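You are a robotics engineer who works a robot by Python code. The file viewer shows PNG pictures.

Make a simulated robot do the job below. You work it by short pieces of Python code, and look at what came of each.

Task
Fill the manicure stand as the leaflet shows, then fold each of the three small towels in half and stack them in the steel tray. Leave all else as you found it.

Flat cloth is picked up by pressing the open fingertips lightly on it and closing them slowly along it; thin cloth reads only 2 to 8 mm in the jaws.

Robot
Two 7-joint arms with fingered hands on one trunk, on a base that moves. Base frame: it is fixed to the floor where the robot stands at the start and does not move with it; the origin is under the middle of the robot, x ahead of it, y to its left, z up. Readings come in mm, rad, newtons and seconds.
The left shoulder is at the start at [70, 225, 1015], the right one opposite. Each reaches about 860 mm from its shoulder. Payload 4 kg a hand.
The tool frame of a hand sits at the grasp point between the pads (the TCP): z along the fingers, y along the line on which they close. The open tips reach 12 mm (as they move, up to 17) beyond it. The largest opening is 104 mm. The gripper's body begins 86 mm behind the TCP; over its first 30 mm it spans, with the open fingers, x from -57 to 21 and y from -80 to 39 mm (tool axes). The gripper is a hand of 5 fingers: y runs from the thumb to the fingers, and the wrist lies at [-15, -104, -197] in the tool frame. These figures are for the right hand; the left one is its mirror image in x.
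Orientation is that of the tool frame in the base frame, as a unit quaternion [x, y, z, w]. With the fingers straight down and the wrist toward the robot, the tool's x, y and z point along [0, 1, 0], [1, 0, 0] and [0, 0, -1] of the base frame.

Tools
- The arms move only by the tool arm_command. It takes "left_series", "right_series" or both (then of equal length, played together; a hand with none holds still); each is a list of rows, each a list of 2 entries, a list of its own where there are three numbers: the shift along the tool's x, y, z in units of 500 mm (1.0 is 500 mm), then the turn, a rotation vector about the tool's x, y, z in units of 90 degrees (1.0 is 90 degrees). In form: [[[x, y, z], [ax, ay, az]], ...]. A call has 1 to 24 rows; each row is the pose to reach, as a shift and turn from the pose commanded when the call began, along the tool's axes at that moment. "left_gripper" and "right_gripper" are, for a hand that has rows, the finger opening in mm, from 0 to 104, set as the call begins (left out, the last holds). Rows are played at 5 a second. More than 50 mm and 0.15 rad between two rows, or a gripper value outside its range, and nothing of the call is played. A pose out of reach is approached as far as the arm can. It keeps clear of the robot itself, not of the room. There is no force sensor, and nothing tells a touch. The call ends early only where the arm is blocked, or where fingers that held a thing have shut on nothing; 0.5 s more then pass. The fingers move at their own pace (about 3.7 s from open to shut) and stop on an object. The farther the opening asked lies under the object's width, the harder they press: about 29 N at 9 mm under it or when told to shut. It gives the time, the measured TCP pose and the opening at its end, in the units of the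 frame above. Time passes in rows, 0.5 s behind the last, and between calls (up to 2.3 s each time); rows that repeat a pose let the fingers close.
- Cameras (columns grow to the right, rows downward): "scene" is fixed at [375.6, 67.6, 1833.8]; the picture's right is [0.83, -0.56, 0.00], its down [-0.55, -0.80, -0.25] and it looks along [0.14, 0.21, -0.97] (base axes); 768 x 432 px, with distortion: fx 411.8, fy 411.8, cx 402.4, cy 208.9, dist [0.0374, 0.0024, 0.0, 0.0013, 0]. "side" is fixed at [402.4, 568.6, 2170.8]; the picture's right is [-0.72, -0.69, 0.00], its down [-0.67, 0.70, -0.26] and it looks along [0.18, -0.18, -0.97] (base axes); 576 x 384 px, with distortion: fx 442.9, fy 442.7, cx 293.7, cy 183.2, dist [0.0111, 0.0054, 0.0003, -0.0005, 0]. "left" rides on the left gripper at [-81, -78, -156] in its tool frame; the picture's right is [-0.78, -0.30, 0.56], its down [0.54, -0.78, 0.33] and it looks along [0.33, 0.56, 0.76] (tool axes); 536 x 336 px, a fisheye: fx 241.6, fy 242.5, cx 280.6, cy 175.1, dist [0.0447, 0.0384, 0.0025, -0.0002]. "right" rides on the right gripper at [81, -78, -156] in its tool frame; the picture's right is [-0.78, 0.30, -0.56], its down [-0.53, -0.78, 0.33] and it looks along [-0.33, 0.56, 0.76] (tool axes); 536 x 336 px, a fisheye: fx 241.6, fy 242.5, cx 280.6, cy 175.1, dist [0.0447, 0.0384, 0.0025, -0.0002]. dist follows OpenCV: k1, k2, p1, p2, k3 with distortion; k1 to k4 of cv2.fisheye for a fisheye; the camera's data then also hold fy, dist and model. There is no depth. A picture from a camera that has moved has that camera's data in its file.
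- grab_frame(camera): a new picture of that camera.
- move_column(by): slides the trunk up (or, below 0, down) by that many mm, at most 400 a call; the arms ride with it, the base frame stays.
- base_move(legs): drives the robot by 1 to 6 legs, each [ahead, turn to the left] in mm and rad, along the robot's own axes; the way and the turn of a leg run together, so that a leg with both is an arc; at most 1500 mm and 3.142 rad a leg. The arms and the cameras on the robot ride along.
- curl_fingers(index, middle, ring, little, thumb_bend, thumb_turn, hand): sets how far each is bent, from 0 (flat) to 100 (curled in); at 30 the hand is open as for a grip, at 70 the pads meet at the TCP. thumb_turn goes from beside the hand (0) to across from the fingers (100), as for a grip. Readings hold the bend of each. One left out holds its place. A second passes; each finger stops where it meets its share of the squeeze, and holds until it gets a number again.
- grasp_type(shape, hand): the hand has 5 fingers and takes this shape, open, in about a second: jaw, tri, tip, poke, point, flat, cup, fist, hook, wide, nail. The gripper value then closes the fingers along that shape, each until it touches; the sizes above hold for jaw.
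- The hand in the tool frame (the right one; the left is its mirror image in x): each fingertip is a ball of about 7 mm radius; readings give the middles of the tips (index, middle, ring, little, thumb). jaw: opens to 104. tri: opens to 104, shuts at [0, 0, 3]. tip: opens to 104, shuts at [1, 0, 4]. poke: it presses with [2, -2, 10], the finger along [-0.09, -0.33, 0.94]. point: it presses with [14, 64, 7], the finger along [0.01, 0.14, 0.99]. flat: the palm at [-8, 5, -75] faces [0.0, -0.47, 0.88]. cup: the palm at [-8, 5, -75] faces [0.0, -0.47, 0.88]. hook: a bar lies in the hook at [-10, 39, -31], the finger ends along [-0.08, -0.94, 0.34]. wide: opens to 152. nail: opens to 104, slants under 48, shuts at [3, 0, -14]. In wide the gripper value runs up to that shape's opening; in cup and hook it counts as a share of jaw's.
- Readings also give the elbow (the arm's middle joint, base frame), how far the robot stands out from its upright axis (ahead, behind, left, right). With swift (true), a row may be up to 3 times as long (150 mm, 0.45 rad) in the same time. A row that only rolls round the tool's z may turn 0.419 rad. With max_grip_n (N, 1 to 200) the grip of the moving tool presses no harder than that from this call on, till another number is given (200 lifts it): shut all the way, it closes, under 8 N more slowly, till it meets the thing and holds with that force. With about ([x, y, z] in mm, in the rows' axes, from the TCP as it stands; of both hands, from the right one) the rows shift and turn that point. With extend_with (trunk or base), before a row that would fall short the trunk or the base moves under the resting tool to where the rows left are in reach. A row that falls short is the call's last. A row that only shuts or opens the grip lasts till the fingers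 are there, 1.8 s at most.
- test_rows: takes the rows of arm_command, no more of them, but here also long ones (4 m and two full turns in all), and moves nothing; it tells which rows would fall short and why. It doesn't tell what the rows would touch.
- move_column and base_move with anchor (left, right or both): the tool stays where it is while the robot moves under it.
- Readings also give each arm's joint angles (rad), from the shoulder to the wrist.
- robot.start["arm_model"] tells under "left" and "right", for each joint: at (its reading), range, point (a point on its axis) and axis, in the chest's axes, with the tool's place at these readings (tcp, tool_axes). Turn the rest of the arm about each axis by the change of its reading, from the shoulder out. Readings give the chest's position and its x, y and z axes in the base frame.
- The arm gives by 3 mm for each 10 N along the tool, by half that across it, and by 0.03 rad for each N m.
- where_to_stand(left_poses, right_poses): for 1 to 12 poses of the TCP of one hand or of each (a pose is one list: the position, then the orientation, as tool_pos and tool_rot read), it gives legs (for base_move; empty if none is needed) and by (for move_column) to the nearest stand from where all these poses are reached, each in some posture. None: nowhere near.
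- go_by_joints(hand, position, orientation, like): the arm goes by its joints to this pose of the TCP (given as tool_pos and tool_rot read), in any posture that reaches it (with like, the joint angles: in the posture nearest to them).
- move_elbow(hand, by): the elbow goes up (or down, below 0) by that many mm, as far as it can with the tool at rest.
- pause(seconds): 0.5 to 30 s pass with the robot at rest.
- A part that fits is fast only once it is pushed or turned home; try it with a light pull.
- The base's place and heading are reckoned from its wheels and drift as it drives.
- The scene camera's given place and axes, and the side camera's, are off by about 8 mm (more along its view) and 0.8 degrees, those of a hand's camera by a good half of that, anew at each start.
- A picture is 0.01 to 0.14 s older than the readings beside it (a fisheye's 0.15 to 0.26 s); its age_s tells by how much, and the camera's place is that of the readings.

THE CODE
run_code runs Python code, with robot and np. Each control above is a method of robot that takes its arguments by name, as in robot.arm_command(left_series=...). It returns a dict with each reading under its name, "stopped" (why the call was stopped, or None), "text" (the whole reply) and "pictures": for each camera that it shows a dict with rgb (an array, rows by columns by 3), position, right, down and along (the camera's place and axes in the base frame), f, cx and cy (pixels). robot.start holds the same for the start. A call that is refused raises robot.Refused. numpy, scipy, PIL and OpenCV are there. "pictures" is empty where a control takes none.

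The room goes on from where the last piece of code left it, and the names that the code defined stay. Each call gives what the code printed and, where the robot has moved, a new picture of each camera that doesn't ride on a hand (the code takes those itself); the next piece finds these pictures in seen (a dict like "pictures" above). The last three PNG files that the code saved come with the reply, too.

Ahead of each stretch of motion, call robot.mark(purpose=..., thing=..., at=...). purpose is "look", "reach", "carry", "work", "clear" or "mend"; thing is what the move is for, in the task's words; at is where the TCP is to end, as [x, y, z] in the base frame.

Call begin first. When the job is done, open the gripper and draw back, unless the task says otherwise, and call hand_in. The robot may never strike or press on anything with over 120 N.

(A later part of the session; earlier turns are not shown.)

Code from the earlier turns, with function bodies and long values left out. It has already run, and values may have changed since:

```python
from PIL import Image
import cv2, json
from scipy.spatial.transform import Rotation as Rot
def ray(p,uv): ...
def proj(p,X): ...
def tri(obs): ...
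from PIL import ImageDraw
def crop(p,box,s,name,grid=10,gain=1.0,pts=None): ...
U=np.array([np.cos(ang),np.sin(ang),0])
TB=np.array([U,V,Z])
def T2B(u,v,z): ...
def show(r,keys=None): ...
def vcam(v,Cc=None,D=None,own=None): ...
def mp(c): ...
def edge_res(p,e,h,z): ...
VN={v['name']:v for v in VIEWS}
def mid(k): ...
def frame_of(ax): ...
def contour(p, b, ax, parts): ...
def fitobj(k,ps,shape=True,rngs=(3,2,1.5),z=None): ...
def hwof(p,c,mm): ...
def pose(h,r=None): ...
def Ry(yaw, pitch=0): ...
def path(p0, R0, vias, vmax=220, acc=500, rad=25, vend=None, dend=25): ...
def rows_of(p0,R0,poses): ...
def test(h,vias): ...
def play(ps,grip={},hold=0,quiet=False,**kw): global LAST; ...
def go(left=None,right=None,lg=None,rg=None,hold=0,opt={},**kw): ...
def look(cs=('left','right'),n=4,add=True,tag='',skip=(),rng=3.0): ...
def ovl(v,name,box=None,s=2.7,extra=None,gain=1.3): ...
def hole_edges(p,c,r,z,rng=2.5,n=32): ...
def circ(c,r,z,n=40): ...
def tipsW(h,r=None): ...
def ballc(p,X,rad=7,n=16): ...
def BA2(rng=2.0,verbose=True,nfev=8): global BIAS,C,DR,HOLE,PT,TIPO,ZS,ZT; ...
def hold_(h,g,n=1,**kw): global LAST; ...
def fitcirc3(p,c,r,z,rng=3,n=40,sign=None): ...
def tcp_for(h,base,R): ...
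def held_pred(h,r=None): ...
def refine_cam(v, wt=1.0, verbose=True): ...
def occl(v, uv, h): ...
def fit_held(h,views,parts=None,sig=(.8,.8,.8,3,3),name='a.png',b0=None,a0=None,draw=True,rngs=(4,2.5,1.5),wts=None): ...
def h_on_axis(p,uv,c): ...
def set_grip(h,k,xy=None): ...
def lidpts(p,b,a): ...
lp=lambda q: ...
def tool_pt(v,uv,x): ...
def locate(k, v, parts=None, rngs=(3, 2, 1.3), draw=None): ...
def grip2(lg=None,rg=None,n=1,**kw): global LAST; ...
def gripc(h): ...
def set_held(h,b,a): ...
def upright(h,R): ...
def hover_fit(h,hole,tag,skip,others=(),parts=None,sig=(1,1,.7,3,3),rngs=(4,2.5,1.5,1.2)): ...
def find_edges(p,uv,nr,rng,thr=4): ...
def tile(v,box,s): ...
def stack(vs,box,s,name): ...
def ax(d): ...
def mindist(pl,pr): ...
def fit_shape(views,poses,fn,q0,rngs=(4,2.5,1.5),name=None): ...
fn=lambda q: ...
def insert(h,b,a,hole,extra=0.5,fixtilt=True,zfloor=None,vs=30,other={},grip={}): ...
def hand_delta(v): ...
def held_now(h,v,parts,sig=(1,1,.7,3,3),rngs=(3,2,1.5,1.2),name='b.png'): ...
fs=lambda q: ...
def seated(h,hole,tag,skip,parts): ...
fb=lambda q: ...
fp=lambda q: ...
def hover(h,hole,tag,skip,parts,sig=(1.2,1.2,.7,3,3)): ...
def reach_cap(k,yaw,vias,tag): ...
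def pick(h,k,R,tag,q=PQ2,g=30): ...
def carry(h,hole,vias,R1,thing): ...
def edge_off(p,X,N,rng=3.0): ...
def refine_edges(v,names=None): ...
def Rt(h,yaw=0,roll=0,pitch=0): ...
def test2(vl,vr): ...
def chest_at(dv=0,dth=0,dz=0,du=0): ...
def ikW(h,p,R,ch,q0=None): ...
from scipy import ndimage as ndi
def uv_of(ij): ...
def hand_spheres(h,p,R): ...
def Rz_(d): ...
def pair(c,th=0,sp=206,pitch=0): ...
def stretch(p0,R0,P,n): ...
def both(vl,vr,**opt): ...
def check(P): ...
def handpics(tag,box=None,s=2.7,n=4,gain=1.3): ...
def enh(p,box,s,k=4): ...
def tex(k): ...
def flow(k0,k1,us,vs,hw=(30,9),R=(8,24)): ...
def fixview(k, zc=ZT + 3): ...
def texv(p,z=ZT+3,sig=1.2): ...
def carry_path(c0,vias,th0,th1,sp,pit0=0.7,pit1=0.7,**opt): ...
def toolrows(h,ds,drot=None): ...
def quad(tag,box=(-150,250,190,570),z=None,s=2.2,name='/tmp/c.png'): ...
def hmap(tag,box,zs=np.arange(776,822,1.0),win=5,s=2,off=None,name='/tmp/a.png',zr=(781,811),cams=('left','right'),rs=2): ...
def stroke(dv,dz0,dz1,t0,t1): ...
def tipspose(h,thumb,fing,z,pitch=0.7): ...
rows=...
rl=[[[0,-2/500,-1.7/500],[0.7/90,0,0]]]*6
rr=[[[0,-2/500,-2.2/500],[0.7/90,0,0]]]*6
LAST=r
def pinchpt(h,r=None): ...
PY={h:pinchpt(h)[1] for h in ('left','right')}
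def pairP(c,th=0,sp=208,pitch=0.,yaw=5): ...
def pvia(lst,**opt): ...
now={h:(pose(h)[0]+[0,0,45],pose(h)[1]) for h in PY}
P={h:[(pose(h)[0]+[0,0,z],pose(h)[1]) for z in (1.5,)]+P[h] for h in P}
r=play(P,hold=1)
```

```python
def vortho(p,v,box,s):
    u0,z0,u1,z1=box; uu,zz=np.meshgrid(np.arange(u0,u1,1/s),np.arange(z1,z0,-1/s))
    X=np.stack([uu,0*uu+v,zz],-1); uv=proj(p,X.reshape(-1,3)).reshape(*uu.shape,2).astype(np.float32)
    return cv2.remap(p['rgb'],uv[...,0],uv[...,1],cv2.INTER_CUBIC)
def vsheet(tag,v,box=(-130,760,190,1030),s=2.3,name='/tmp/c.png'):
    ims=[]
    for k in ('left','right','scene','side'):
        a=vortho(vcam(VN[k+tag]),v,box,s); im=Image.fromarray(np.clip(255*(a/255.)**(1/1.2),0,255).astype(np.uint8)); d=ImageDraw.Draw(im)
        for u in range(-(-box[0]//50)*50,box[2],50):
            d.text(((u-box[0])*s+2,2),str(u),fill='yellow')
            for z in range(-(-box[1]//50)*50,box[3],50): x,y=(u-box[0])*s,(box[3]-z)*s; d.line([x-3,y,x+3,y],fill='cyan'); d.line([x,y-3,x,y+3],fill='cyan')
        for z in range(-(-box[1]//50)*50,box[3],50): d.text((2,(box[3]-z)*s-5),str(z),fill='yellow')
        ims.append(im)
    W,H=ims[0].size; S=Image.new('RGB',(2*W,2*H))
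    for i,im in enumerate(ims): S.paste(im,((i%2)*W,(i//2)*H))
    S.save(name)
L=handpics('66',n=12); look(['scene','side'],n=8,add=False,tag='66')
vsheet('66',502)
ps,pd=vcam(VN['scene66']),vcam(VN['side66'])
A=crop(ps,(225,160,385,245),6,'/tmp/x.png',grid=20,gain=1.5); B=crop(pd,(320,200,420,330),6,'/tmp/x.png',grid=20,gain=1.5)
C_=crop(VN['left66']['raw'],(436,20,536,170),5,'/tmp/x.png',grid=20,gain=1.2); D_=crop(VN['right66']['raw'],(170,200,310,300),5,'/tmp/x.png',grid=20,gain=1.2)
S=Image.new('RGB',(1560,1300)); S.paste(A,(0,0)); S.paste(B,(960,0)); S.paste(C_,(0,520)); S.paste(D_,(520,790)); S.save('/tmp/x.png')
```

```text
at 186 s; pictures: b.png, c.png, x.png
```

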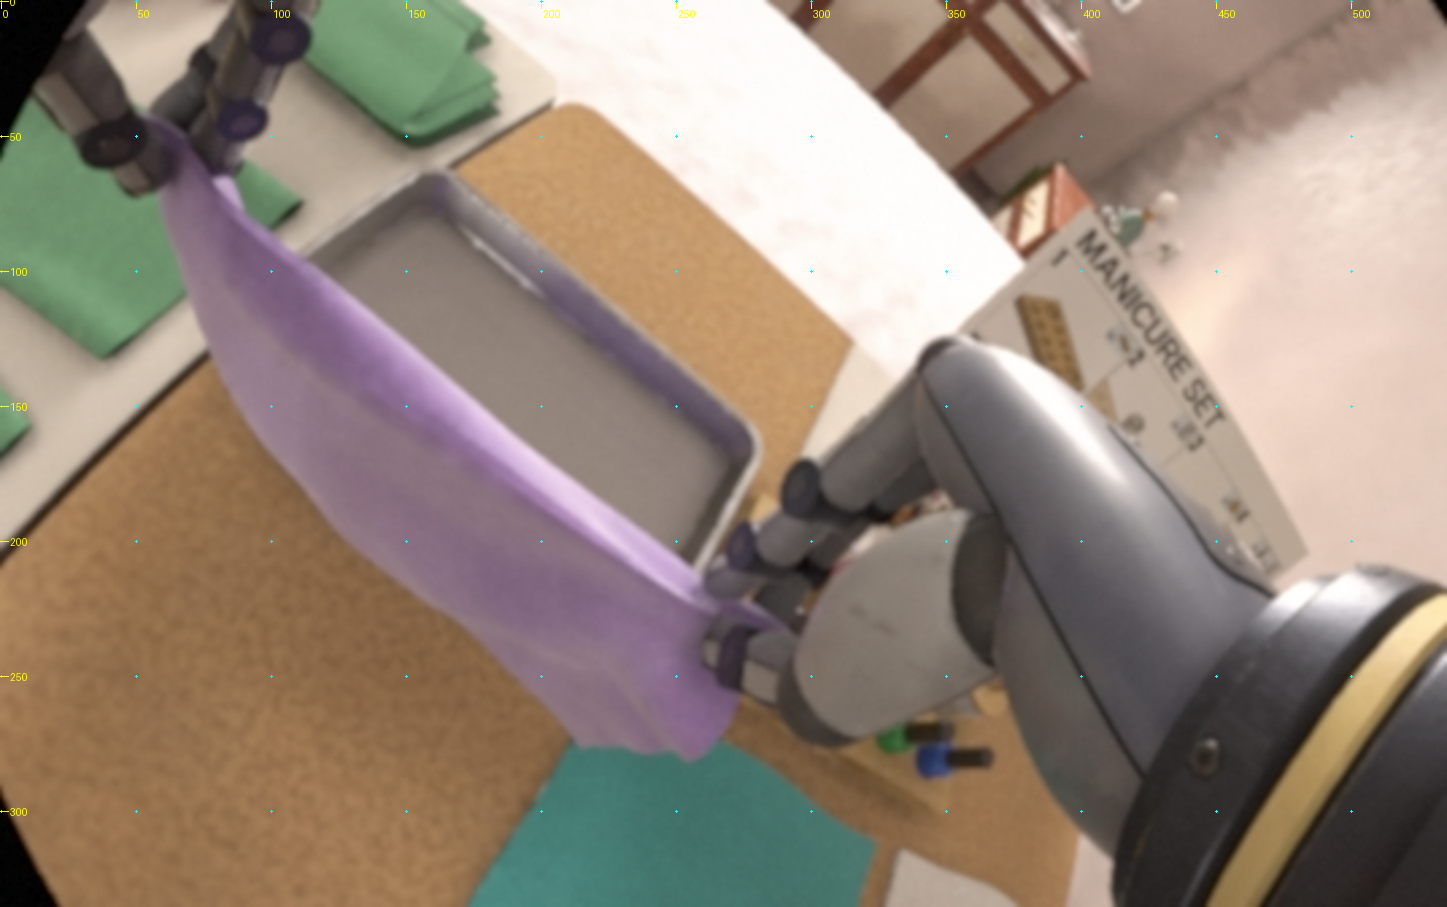

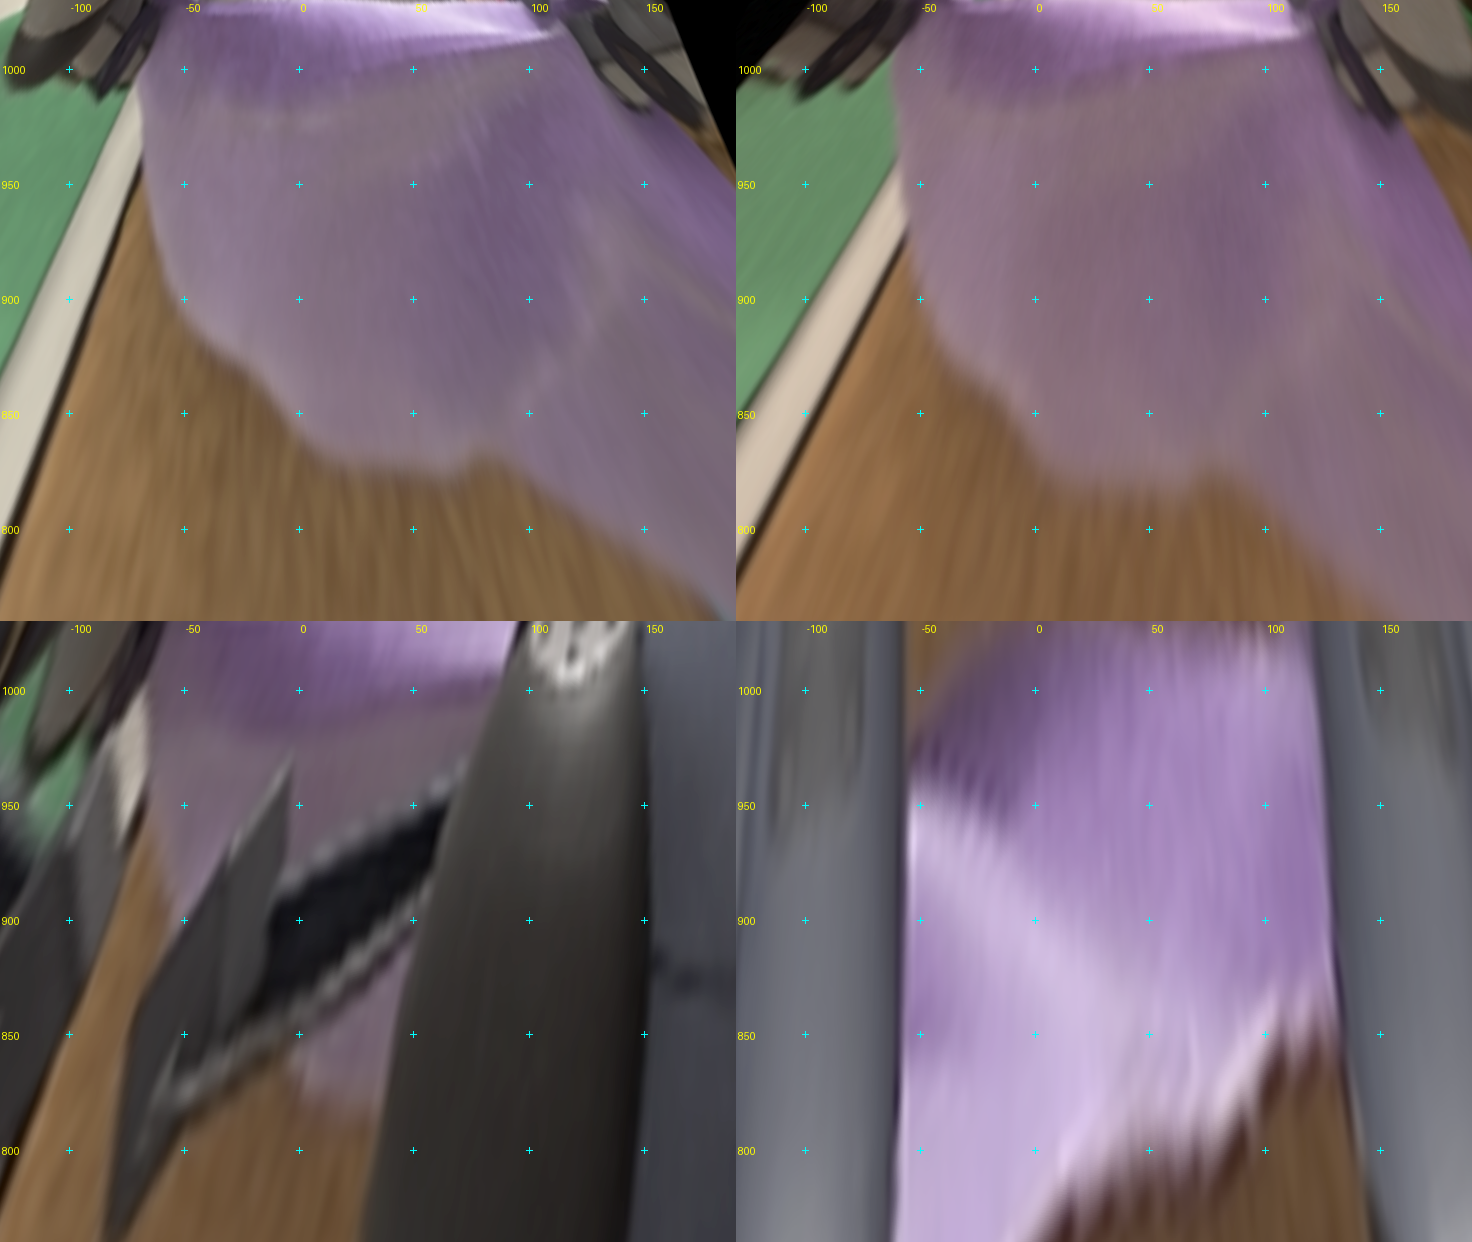

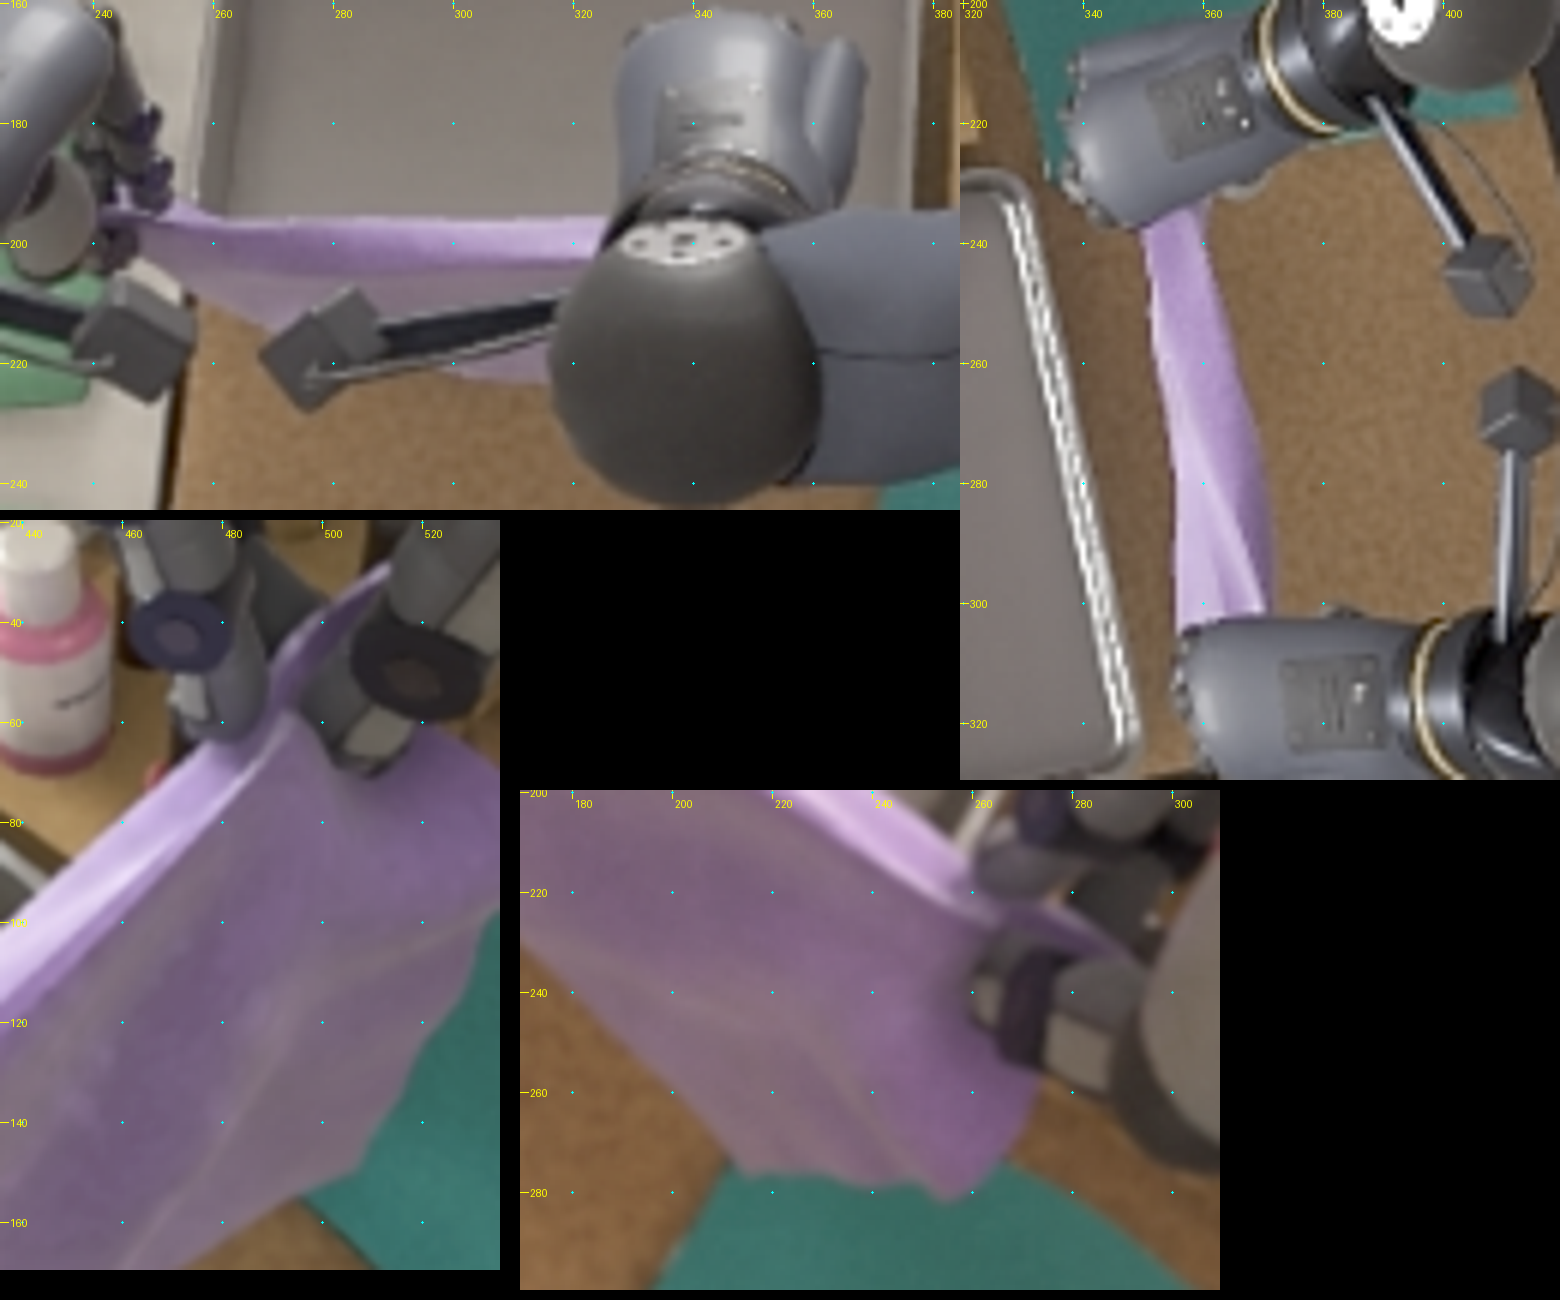

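```python
pl,pr=vcam(VN['left66']),vcam(VN['right66'])
print('corner',tri([(pl,np.array([507,149.5])),(pr,np.array([214,276]))]))
def purmask(p):
    a=p['rgb'].astype(float); a=ndi.gaussian_filter(a,(.7,.7,0)); return (a[...,2]-a[...,1])/a.sum(2).clip(1)
def lowedge(pa,ma,pb,mb,pts,thr=0.0):
    for q in pts:
        d=ray(pa,np.array(q,float)); zs=np.arange(1000,760,-1.); X=pa['position']+d[None]*((zs-pa['position'][2])/d[2])[:,None]
        uv=proj(pb,X); m=ndi.map_coordinates(mb,[uv[:,1],uv[:,0]],order=1)>thr
        idx=np.where(m[:-1]!=m[1:])[0]; print(q,[X[i].round(0).tolist() for i in idx])
mr=purmask(pr); md=purmask(pd)
pts=[]
for x in range(70,260,14):
    col=mr[:,x]>0.0; ys=np.where(col[:300])[0]; pts.append((x,ys.max()+.5))
lowedge(pr,mr,pd,md,pts,0.02)
def vmap(tag,box,vs=np.arange(460,560,1.5),s=1,win=7):
    pa,pb=vcam(VN['left'+tag]),vcam(VN['right'+tag]); Cs=[]
    def tx(p,v):
        g=np.log(vortho(p,v,box,s).astype(np.float32).sum(2)+5); g=cv2.GaussianBlur(g,(0,0),.7*s)-cv2.GaussianBlur(g,(0,0),3*s); return np.clip(g,-.02,.02)
    for v in vs:
        A,B=tx(pa,v),tx(pb,v); f=lambda x:cv2.GaussianBlur(x,(0,0),win*s); Cs.append(f(A*B)/np.sqrt(f(A*A)*f(B*B)+1e-12))
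    Cs=np.array(Cs); return vs[Cs.argmax(0)],Cs.max(0)
V,Cc=vmap('66',(-100,790,180,1010))
for z in range(990,790,-20): print(z,' '.join(f'{V[1010-z,u+100]:.0f}' if Cc[1010-z,u+100]>.5 else ' - ' for u in range(-90,170,20)))
```

```text
corner (array([161.7, 481.7, 840.9]), [array([1.1, 1. ]), array([ 0.6, -1.2])])
(70, np.float64(110.5)) [[-54.0, 499.0, 967.0], [-93.0, 521.0, 901.0]]
(84, np.float64(142.5)) [[-31.0, 491.0, 952.0], [-84.0, 523.0, 831.0]]
(98, np.float64(164.5)) [[-12.0, 487.0, 942.0], [-60.0, 520.0, 795.0]]
(112, np.float64(179.5)) [[6.0, 485.0, 940.0], [-30.0, 517.0, 794.0]]
(126, np.float64(196.5)) [[24.0, 483.0, 930.0], [4.0, 508.0, 803.0]]
(140, np.float64(208.5)) [[40.0, 482.0, 928.0], [30.0, 505.0, 808.0]]
(154, np.float64(219.5)) [[57.0, 482.0, 925.0], [55.0, 504.0, 810.0]]
(168, np.float64(228.5)) [[72.0, 483.0, 927.0], [78.0, 504.0, 818.0]]
(182, np.float64(241.5)) [[91.0, 482.0, 918.0], [104.0, 500.0, 820.0]]
(196, np.float64(254.5)) [[113.0, 480.0, 907.0], [132.0, 497.0, 810.0]]
(210, np.float64(269.5)) [[134.0, 475.0, 906.0]]
(224, np.float64(276.5)) [[135.0, 469.0, 952.0]]
(238, np.float64(279.5)) [[133.0, 467.0, 989.0], [156.0, 476.0, 934.0], [182.0, 487.0, 872.0], [220.0, 503.0, 782.0]]
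(252, np.float64(280.5)) [[152.0, 475.0, 973.0], [189.0, 490.0, 896.0], [227.0, 506.0, 817.0]]
990  -   -  524 517 524 526 528 526 517 517 512 493 488
970  -   -  529 534 536 538 534 532 528 530 517 522 488
950  -   -  536 544 548 548 546 547 542 541 544 528 476
930 522  -   -  558 559 559  -   -  550 550 553 534  - 
910  -   -   -  498 494  -  504  -  559 559 559 541  - 
890  -   -   -  500 498 493 502 492  -  462 487 481 552
870 460  -  508  -  499 499  -  494 460  -  490  -  559
850 481 510  -  493 482 502 488 494  -   -   -   -   - 
830  -   -  460  -   -   -  528  -  468  -   -   -   - 
810  -   -   -   -   -   -   -  508  -   -   -  516  -
at 186 s; pictures: none, as the robot has not moved
```

```python
def pairQ(u,vl,zl,vr,zr,sp=205,yaw=6,pitch=0.,th=-0.6):
    out={}
    for h,s,v,z in (('left',-1,vl,zl),('right',1,vr,zr)):
        R=Rz_(th)@Rot.from_rotvec([np.radians(pitch),0,0]).as_matrix()@Rt(h,yaw,0)
        out[h]=(np.array([u+s*sp/2,v+s*sp/2*np.sin(np.radians(th)),z])-R@[0,PY[h],0],R)
    return out
print([pinchpt(h)[0] for h in PY])
P=pvia([(pairQ(28,560,1030,560,1018,204,7),40),(pairQ(27,690,1020,695,1004,203,7),25),pairQ(27,700,998,712,982,203,7)],vmax=130,acc=160)
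check(P)
robot.mark(purpose='carry',thing='purple towel',at=T2B(*P['right'][-1][0]))
r=play(P,hold=1)
L=handpics('67',n=8)
```

```text
[array([ -72.9,  512.8, 1003.5]), array([ 133.1,  509.6, 1003.4])]
n 12 gap [14, 14, 15, 16, 17, 17, 17, 17, 17, 18, 17, 17]
left max step 25.2 0.004
right max step 25.5 0.004
['every row is in reach']
Traceback (most recent call last):
  File "code126", line 10, in <module>
    robot.mark(purpose='carry',thing='purple towel',at=T2B(*P['right'][-1][0]))
                                                       ~~~^^^^^^^^^^^^^^^^^^^^
  File "code12", line 2, in T2B
    def T2B(u,v,z): return u*U+v*V+z*Z
                           ~~~^~~~
ValueError: operands could not be broadcast together with shapes (3,) (220,280)
at 186 s; pictures: scene, side
```

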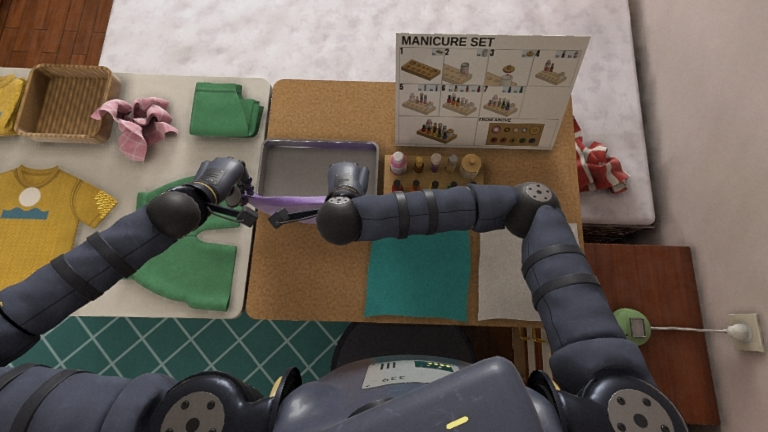

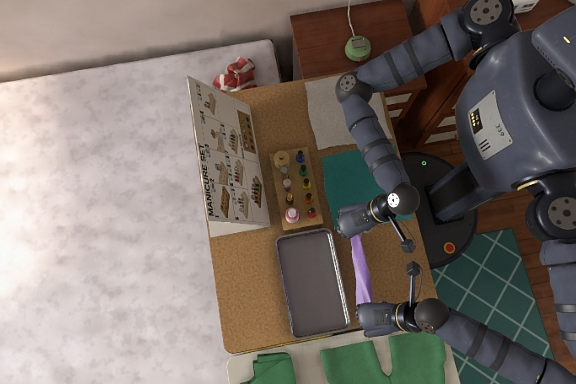

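```python
V=TB[1].copy(); print(U,V,T2B(0,100,0),TB.T@[0,100,0])
robot.mark(purpose='carry',thing='purple towel',at=T2B(*P['right'][-1][0]))
r=play(P,hold=1)
L=handpics('67',n=8)
```

```text
[ 0.8 -0.6  0. ] [0.6 0.8 0. ] [58.1 81.4  0. ] [58.1 81.4  0. ]
rows 13 t 189.0 stopped None chest [ 270.5   87.6 1304.5]
left [-73.3 715.2 997.2] err [-0.7 -0.1 -0.8] rot err deg [-0.11, -0.03, 0.18] w 1.6 tips [[-8.0, -2.8, 2.0], [9.8, -6.5, 0.8], [-0.8, -21.5, 1.7]] q [1.38, 1.02, -1.63, 1.51, 1.16, -0.75, 0.54]
right [127.7 721.8 982.6] err [ 0.5 -0.6  0.6] rot err deg [-0.11, -0.04, -0.22] w 1.6 tips [[7.8, -3.1, 2.3], [-9.7, -2.8, 2.4], [0.5, -20.1, 2.3]] q [1.27, -0.15, -1.5, 0.96, 0.67, -1.18, 1.14]
["left joints allow a turn about the tool's z of: [1.571, -2.443]", "right joints allow a turn about the tool's z of: [0.349, -1.396]"]
at 190 s; pictures: scene, side, a.png, b.png
```

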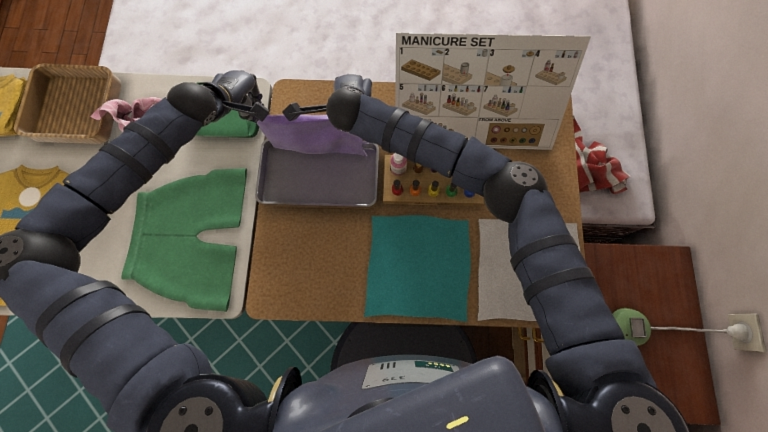

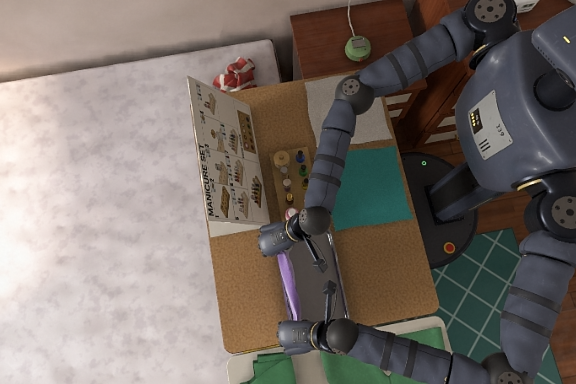

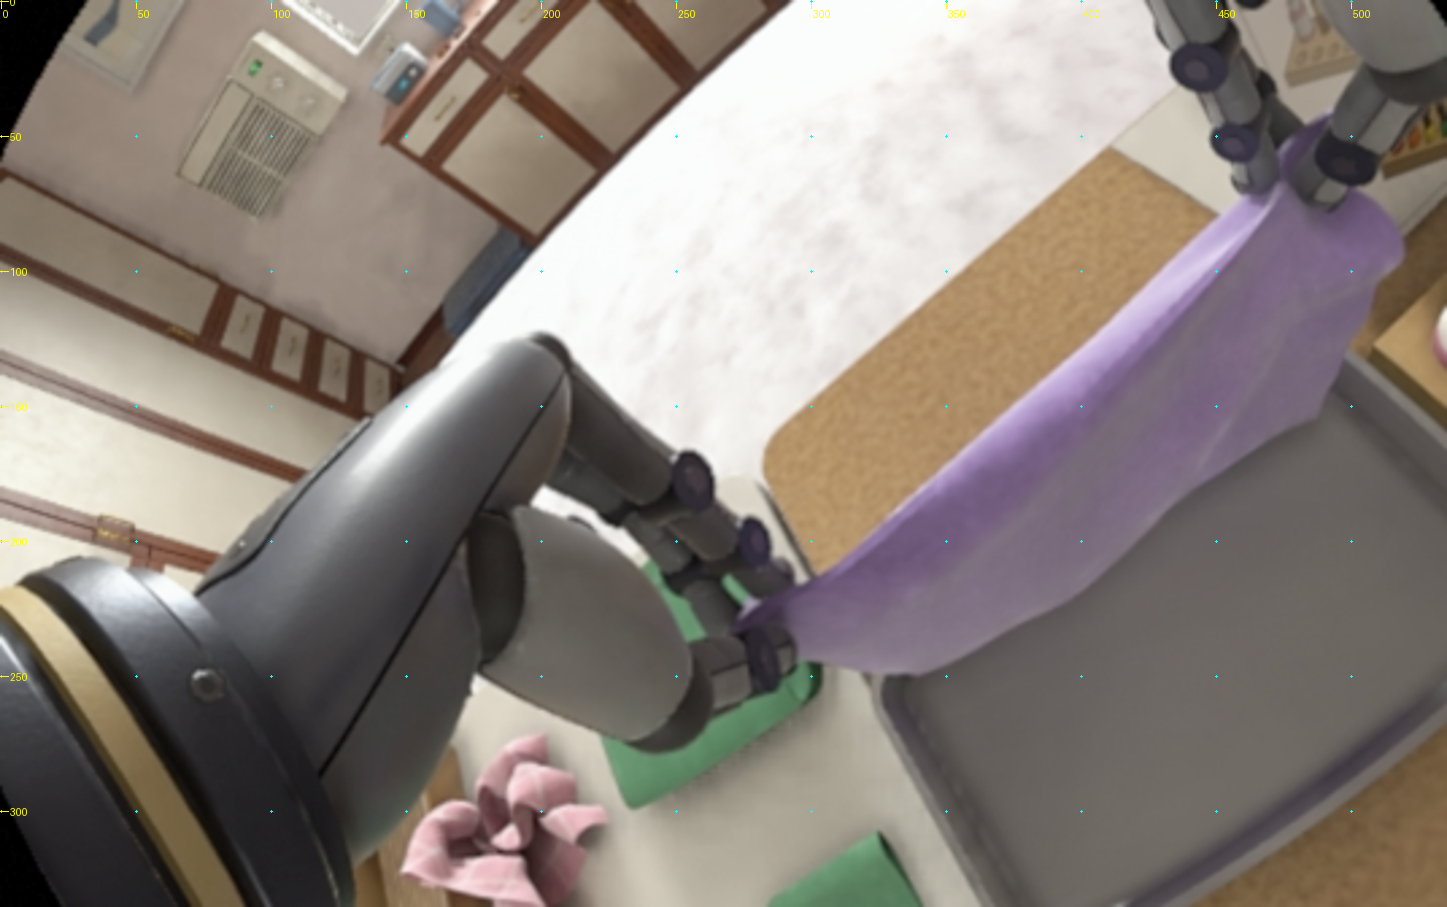

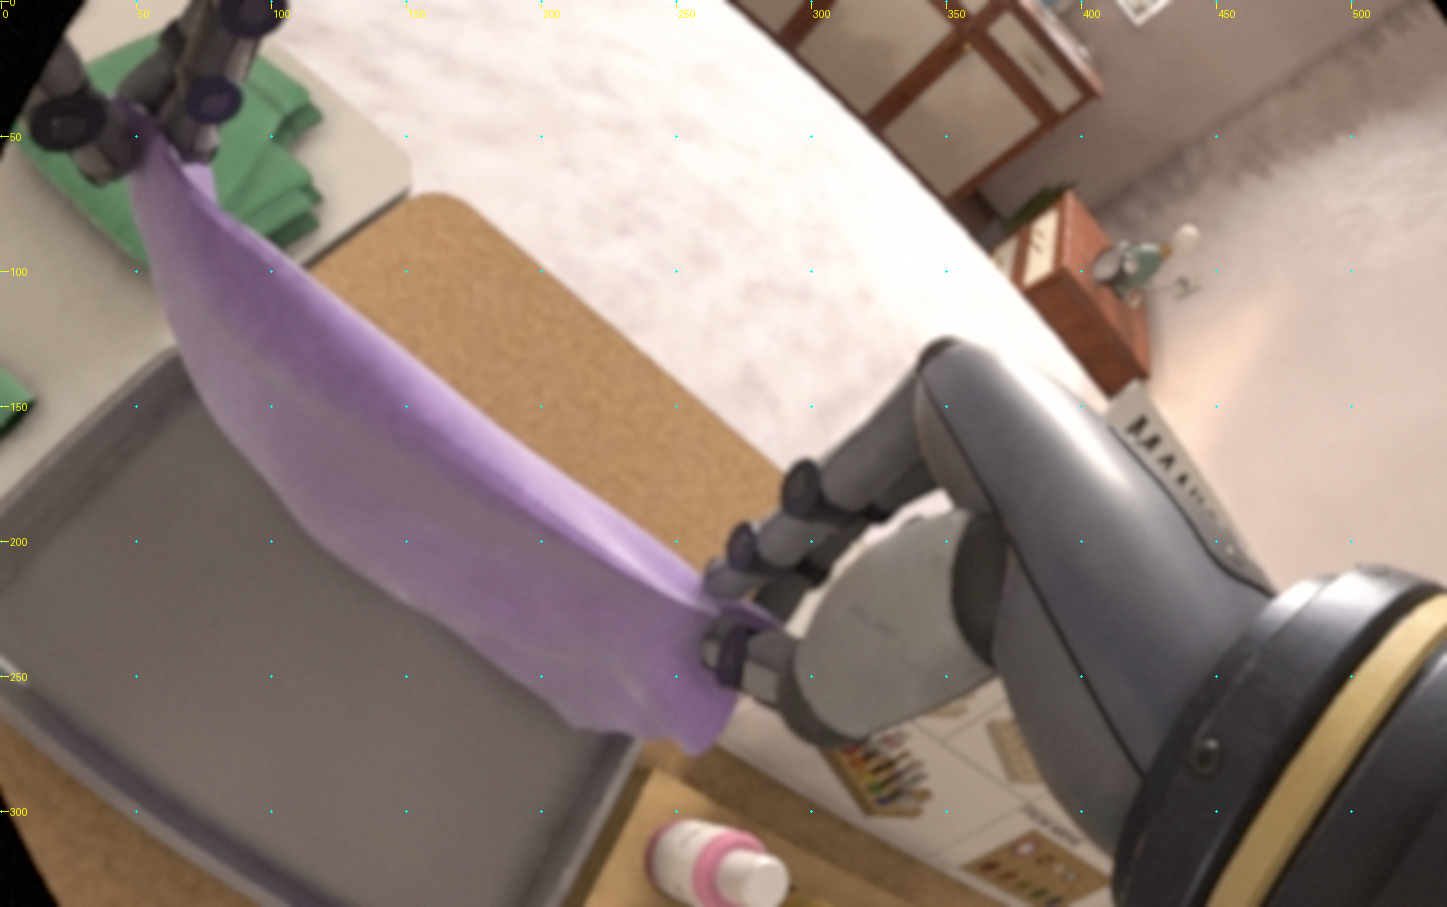

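```python
L=handpics('67',n=8); look(['scene','side'],n=8,add=False,tag='67')
ps,pd,pl,pr=[vcam(VN[k+'67']) for k in ('scene','side','left','right')]
A=crop(ps,(235,85,395,215),6,'/tmp/x.png',grid=20,gain=1.6); B=crop(pd,(260,220,360,350),6,'/tmp/x.png',grid=20,gain=1.6)
S=Image.new('RGB',(1560,780)); S.paste(A,(0,0)); S.paste(B,(960,0)); S.save('/tmp/x.png')
quad('67',box=(-150,530,210,780),z=789,s=2.1,name='/tmp/c.png')
```

```text
at 191 s; pictures: b.png, x.png, c.png
```

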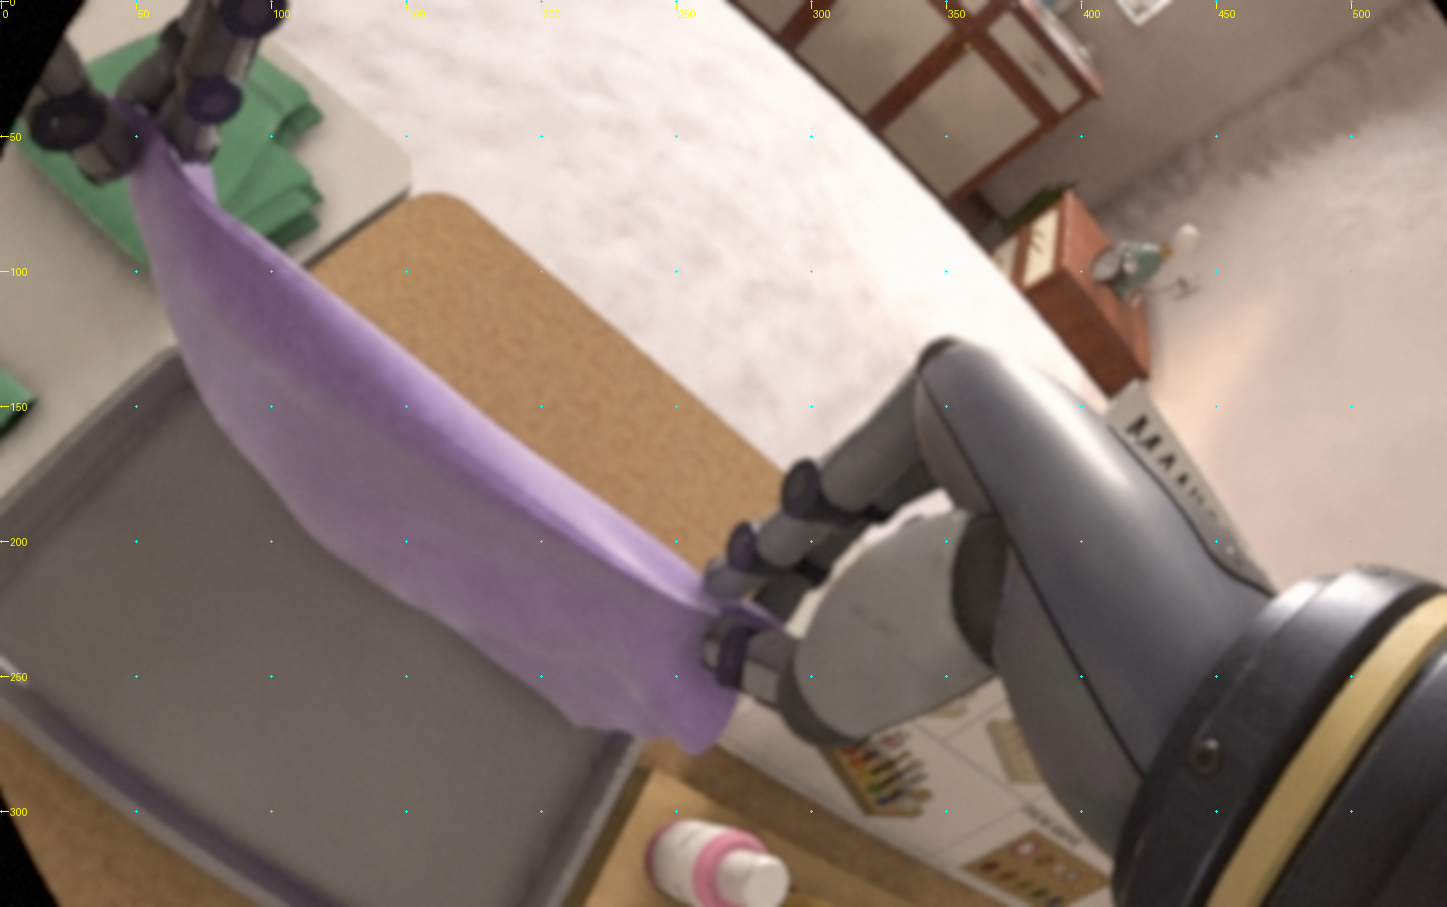

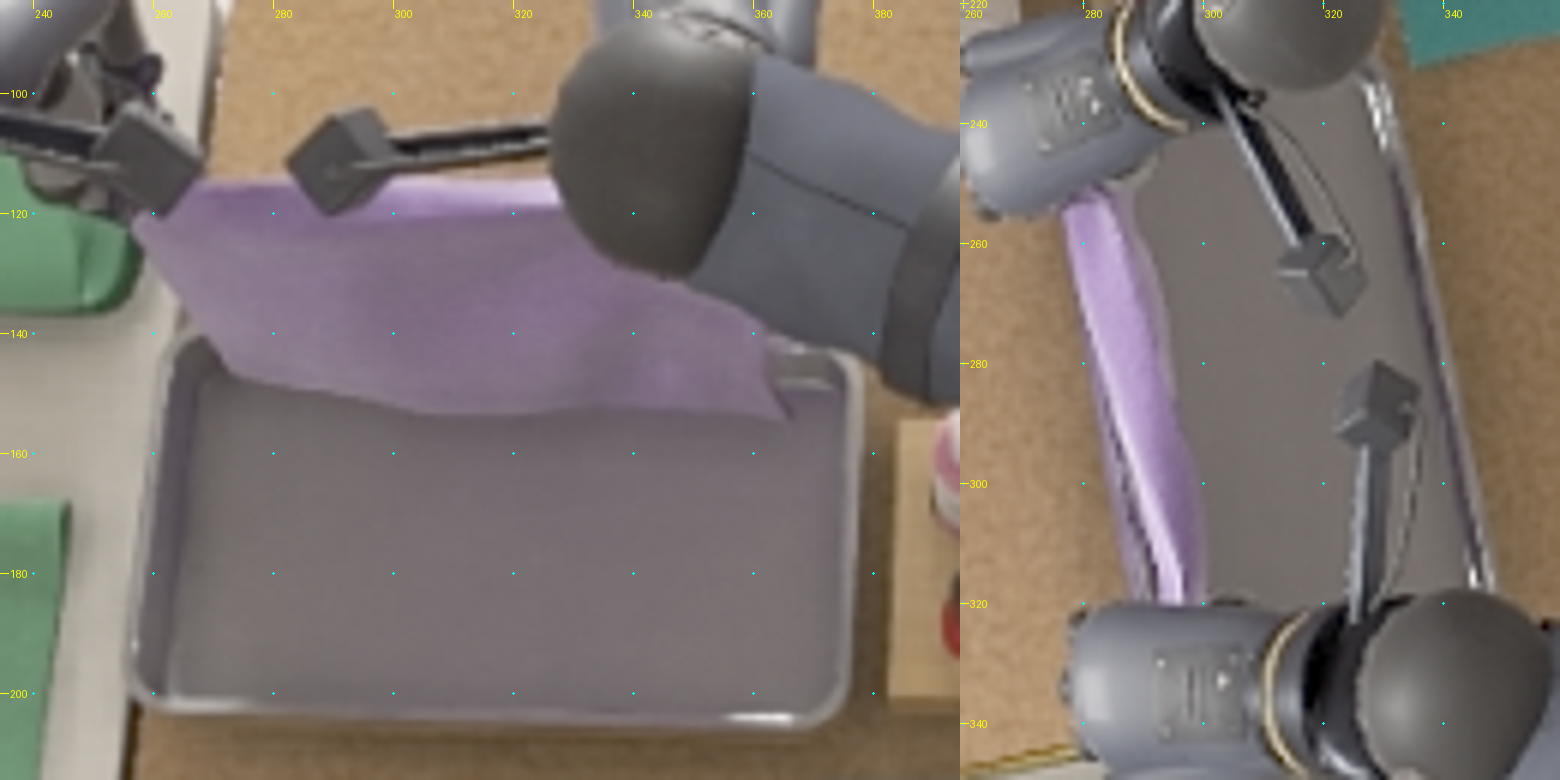

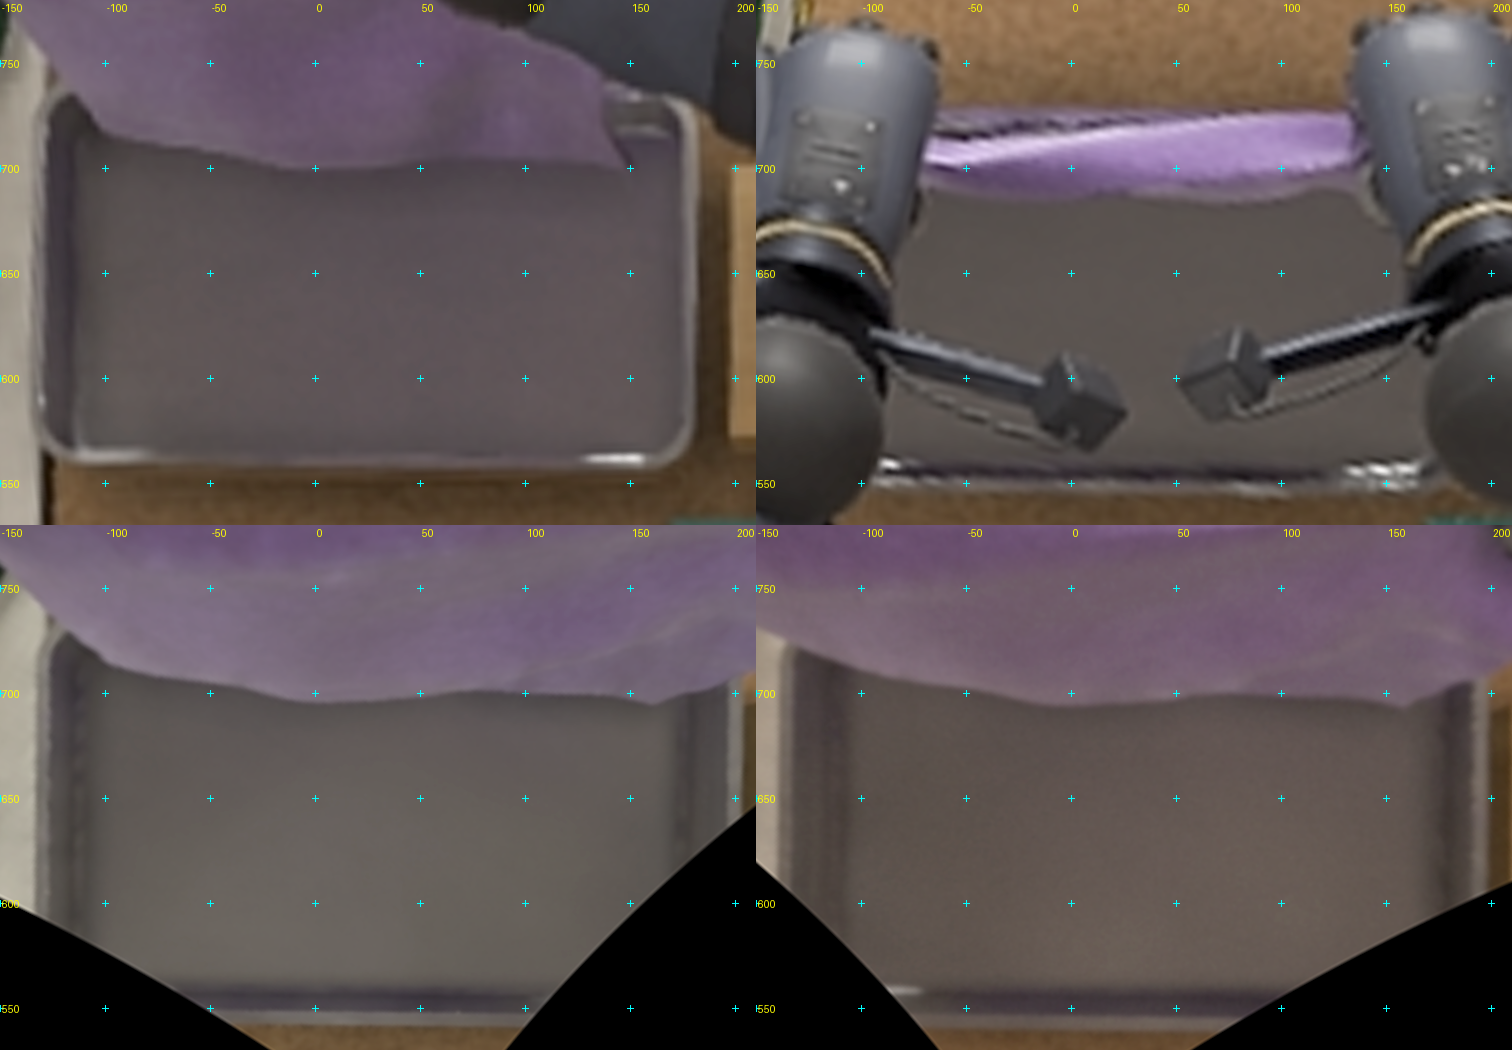

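```python
P=pvia([(pairQ(28,697,982,705,966,202,7),14),(pairQ(29,600,886,600,866,202,7),25),pairQ(29,574,866,574,846,202,7)],vmax=110,acc=200)
check(P)
robot.mark(purpose='work',thing='purple towel',at=T2B(*P['right'][-1][0]))
r=play(P,hold=1)
L=handpics('68',n=8); quad('68',box=(-150,530,210,780),z=790,s=2.1,name='/tmp/c.png')
```

```text
n 12 gap [17, 16, 16, 16, 16, 16, 16, 16, 17, 17, 17, 17]
left max step 19.6 0.002
right max step 20.4 0.002
['every row is in reach']
rows 13 t 194.5 stopped None chest [ 270.3   87.3 1304.8]
left [-69.8 589.  865.8] err [ 0.3 -0.2 -0.2] rot err deg [-0.03, 0.11, 0.28] w 1.6 tips [[-8.0, -2.8, 2.0], [9.8, -6.5, 0.8], [-0.8, -21.5, 1.7]] q [0.99, 1.18, -1.63, 1.78, 0.55, -0.58, 1.04]
right [129.7 584.5 844.6] err [ 1.   0.1 -1.4] rot err deg [0.15, -0.07, -0.33] w 1.6 tips [[7.8, -3.1, 2.3], [-9.7, -2.8, 2.4], [0.5, -20.1, 2.3]] q [0.94, -0.06, -1.64, 1.28, 0.31, -1.28, 1.48]
["left joints allow a turn about the tool's z of: [0.175, -2.618]", "right joints allow a turn about the tool's z of: [0.524, -1.047]"]
at 194 s; pictures: scene, side, a.png, b.png, c.png
```

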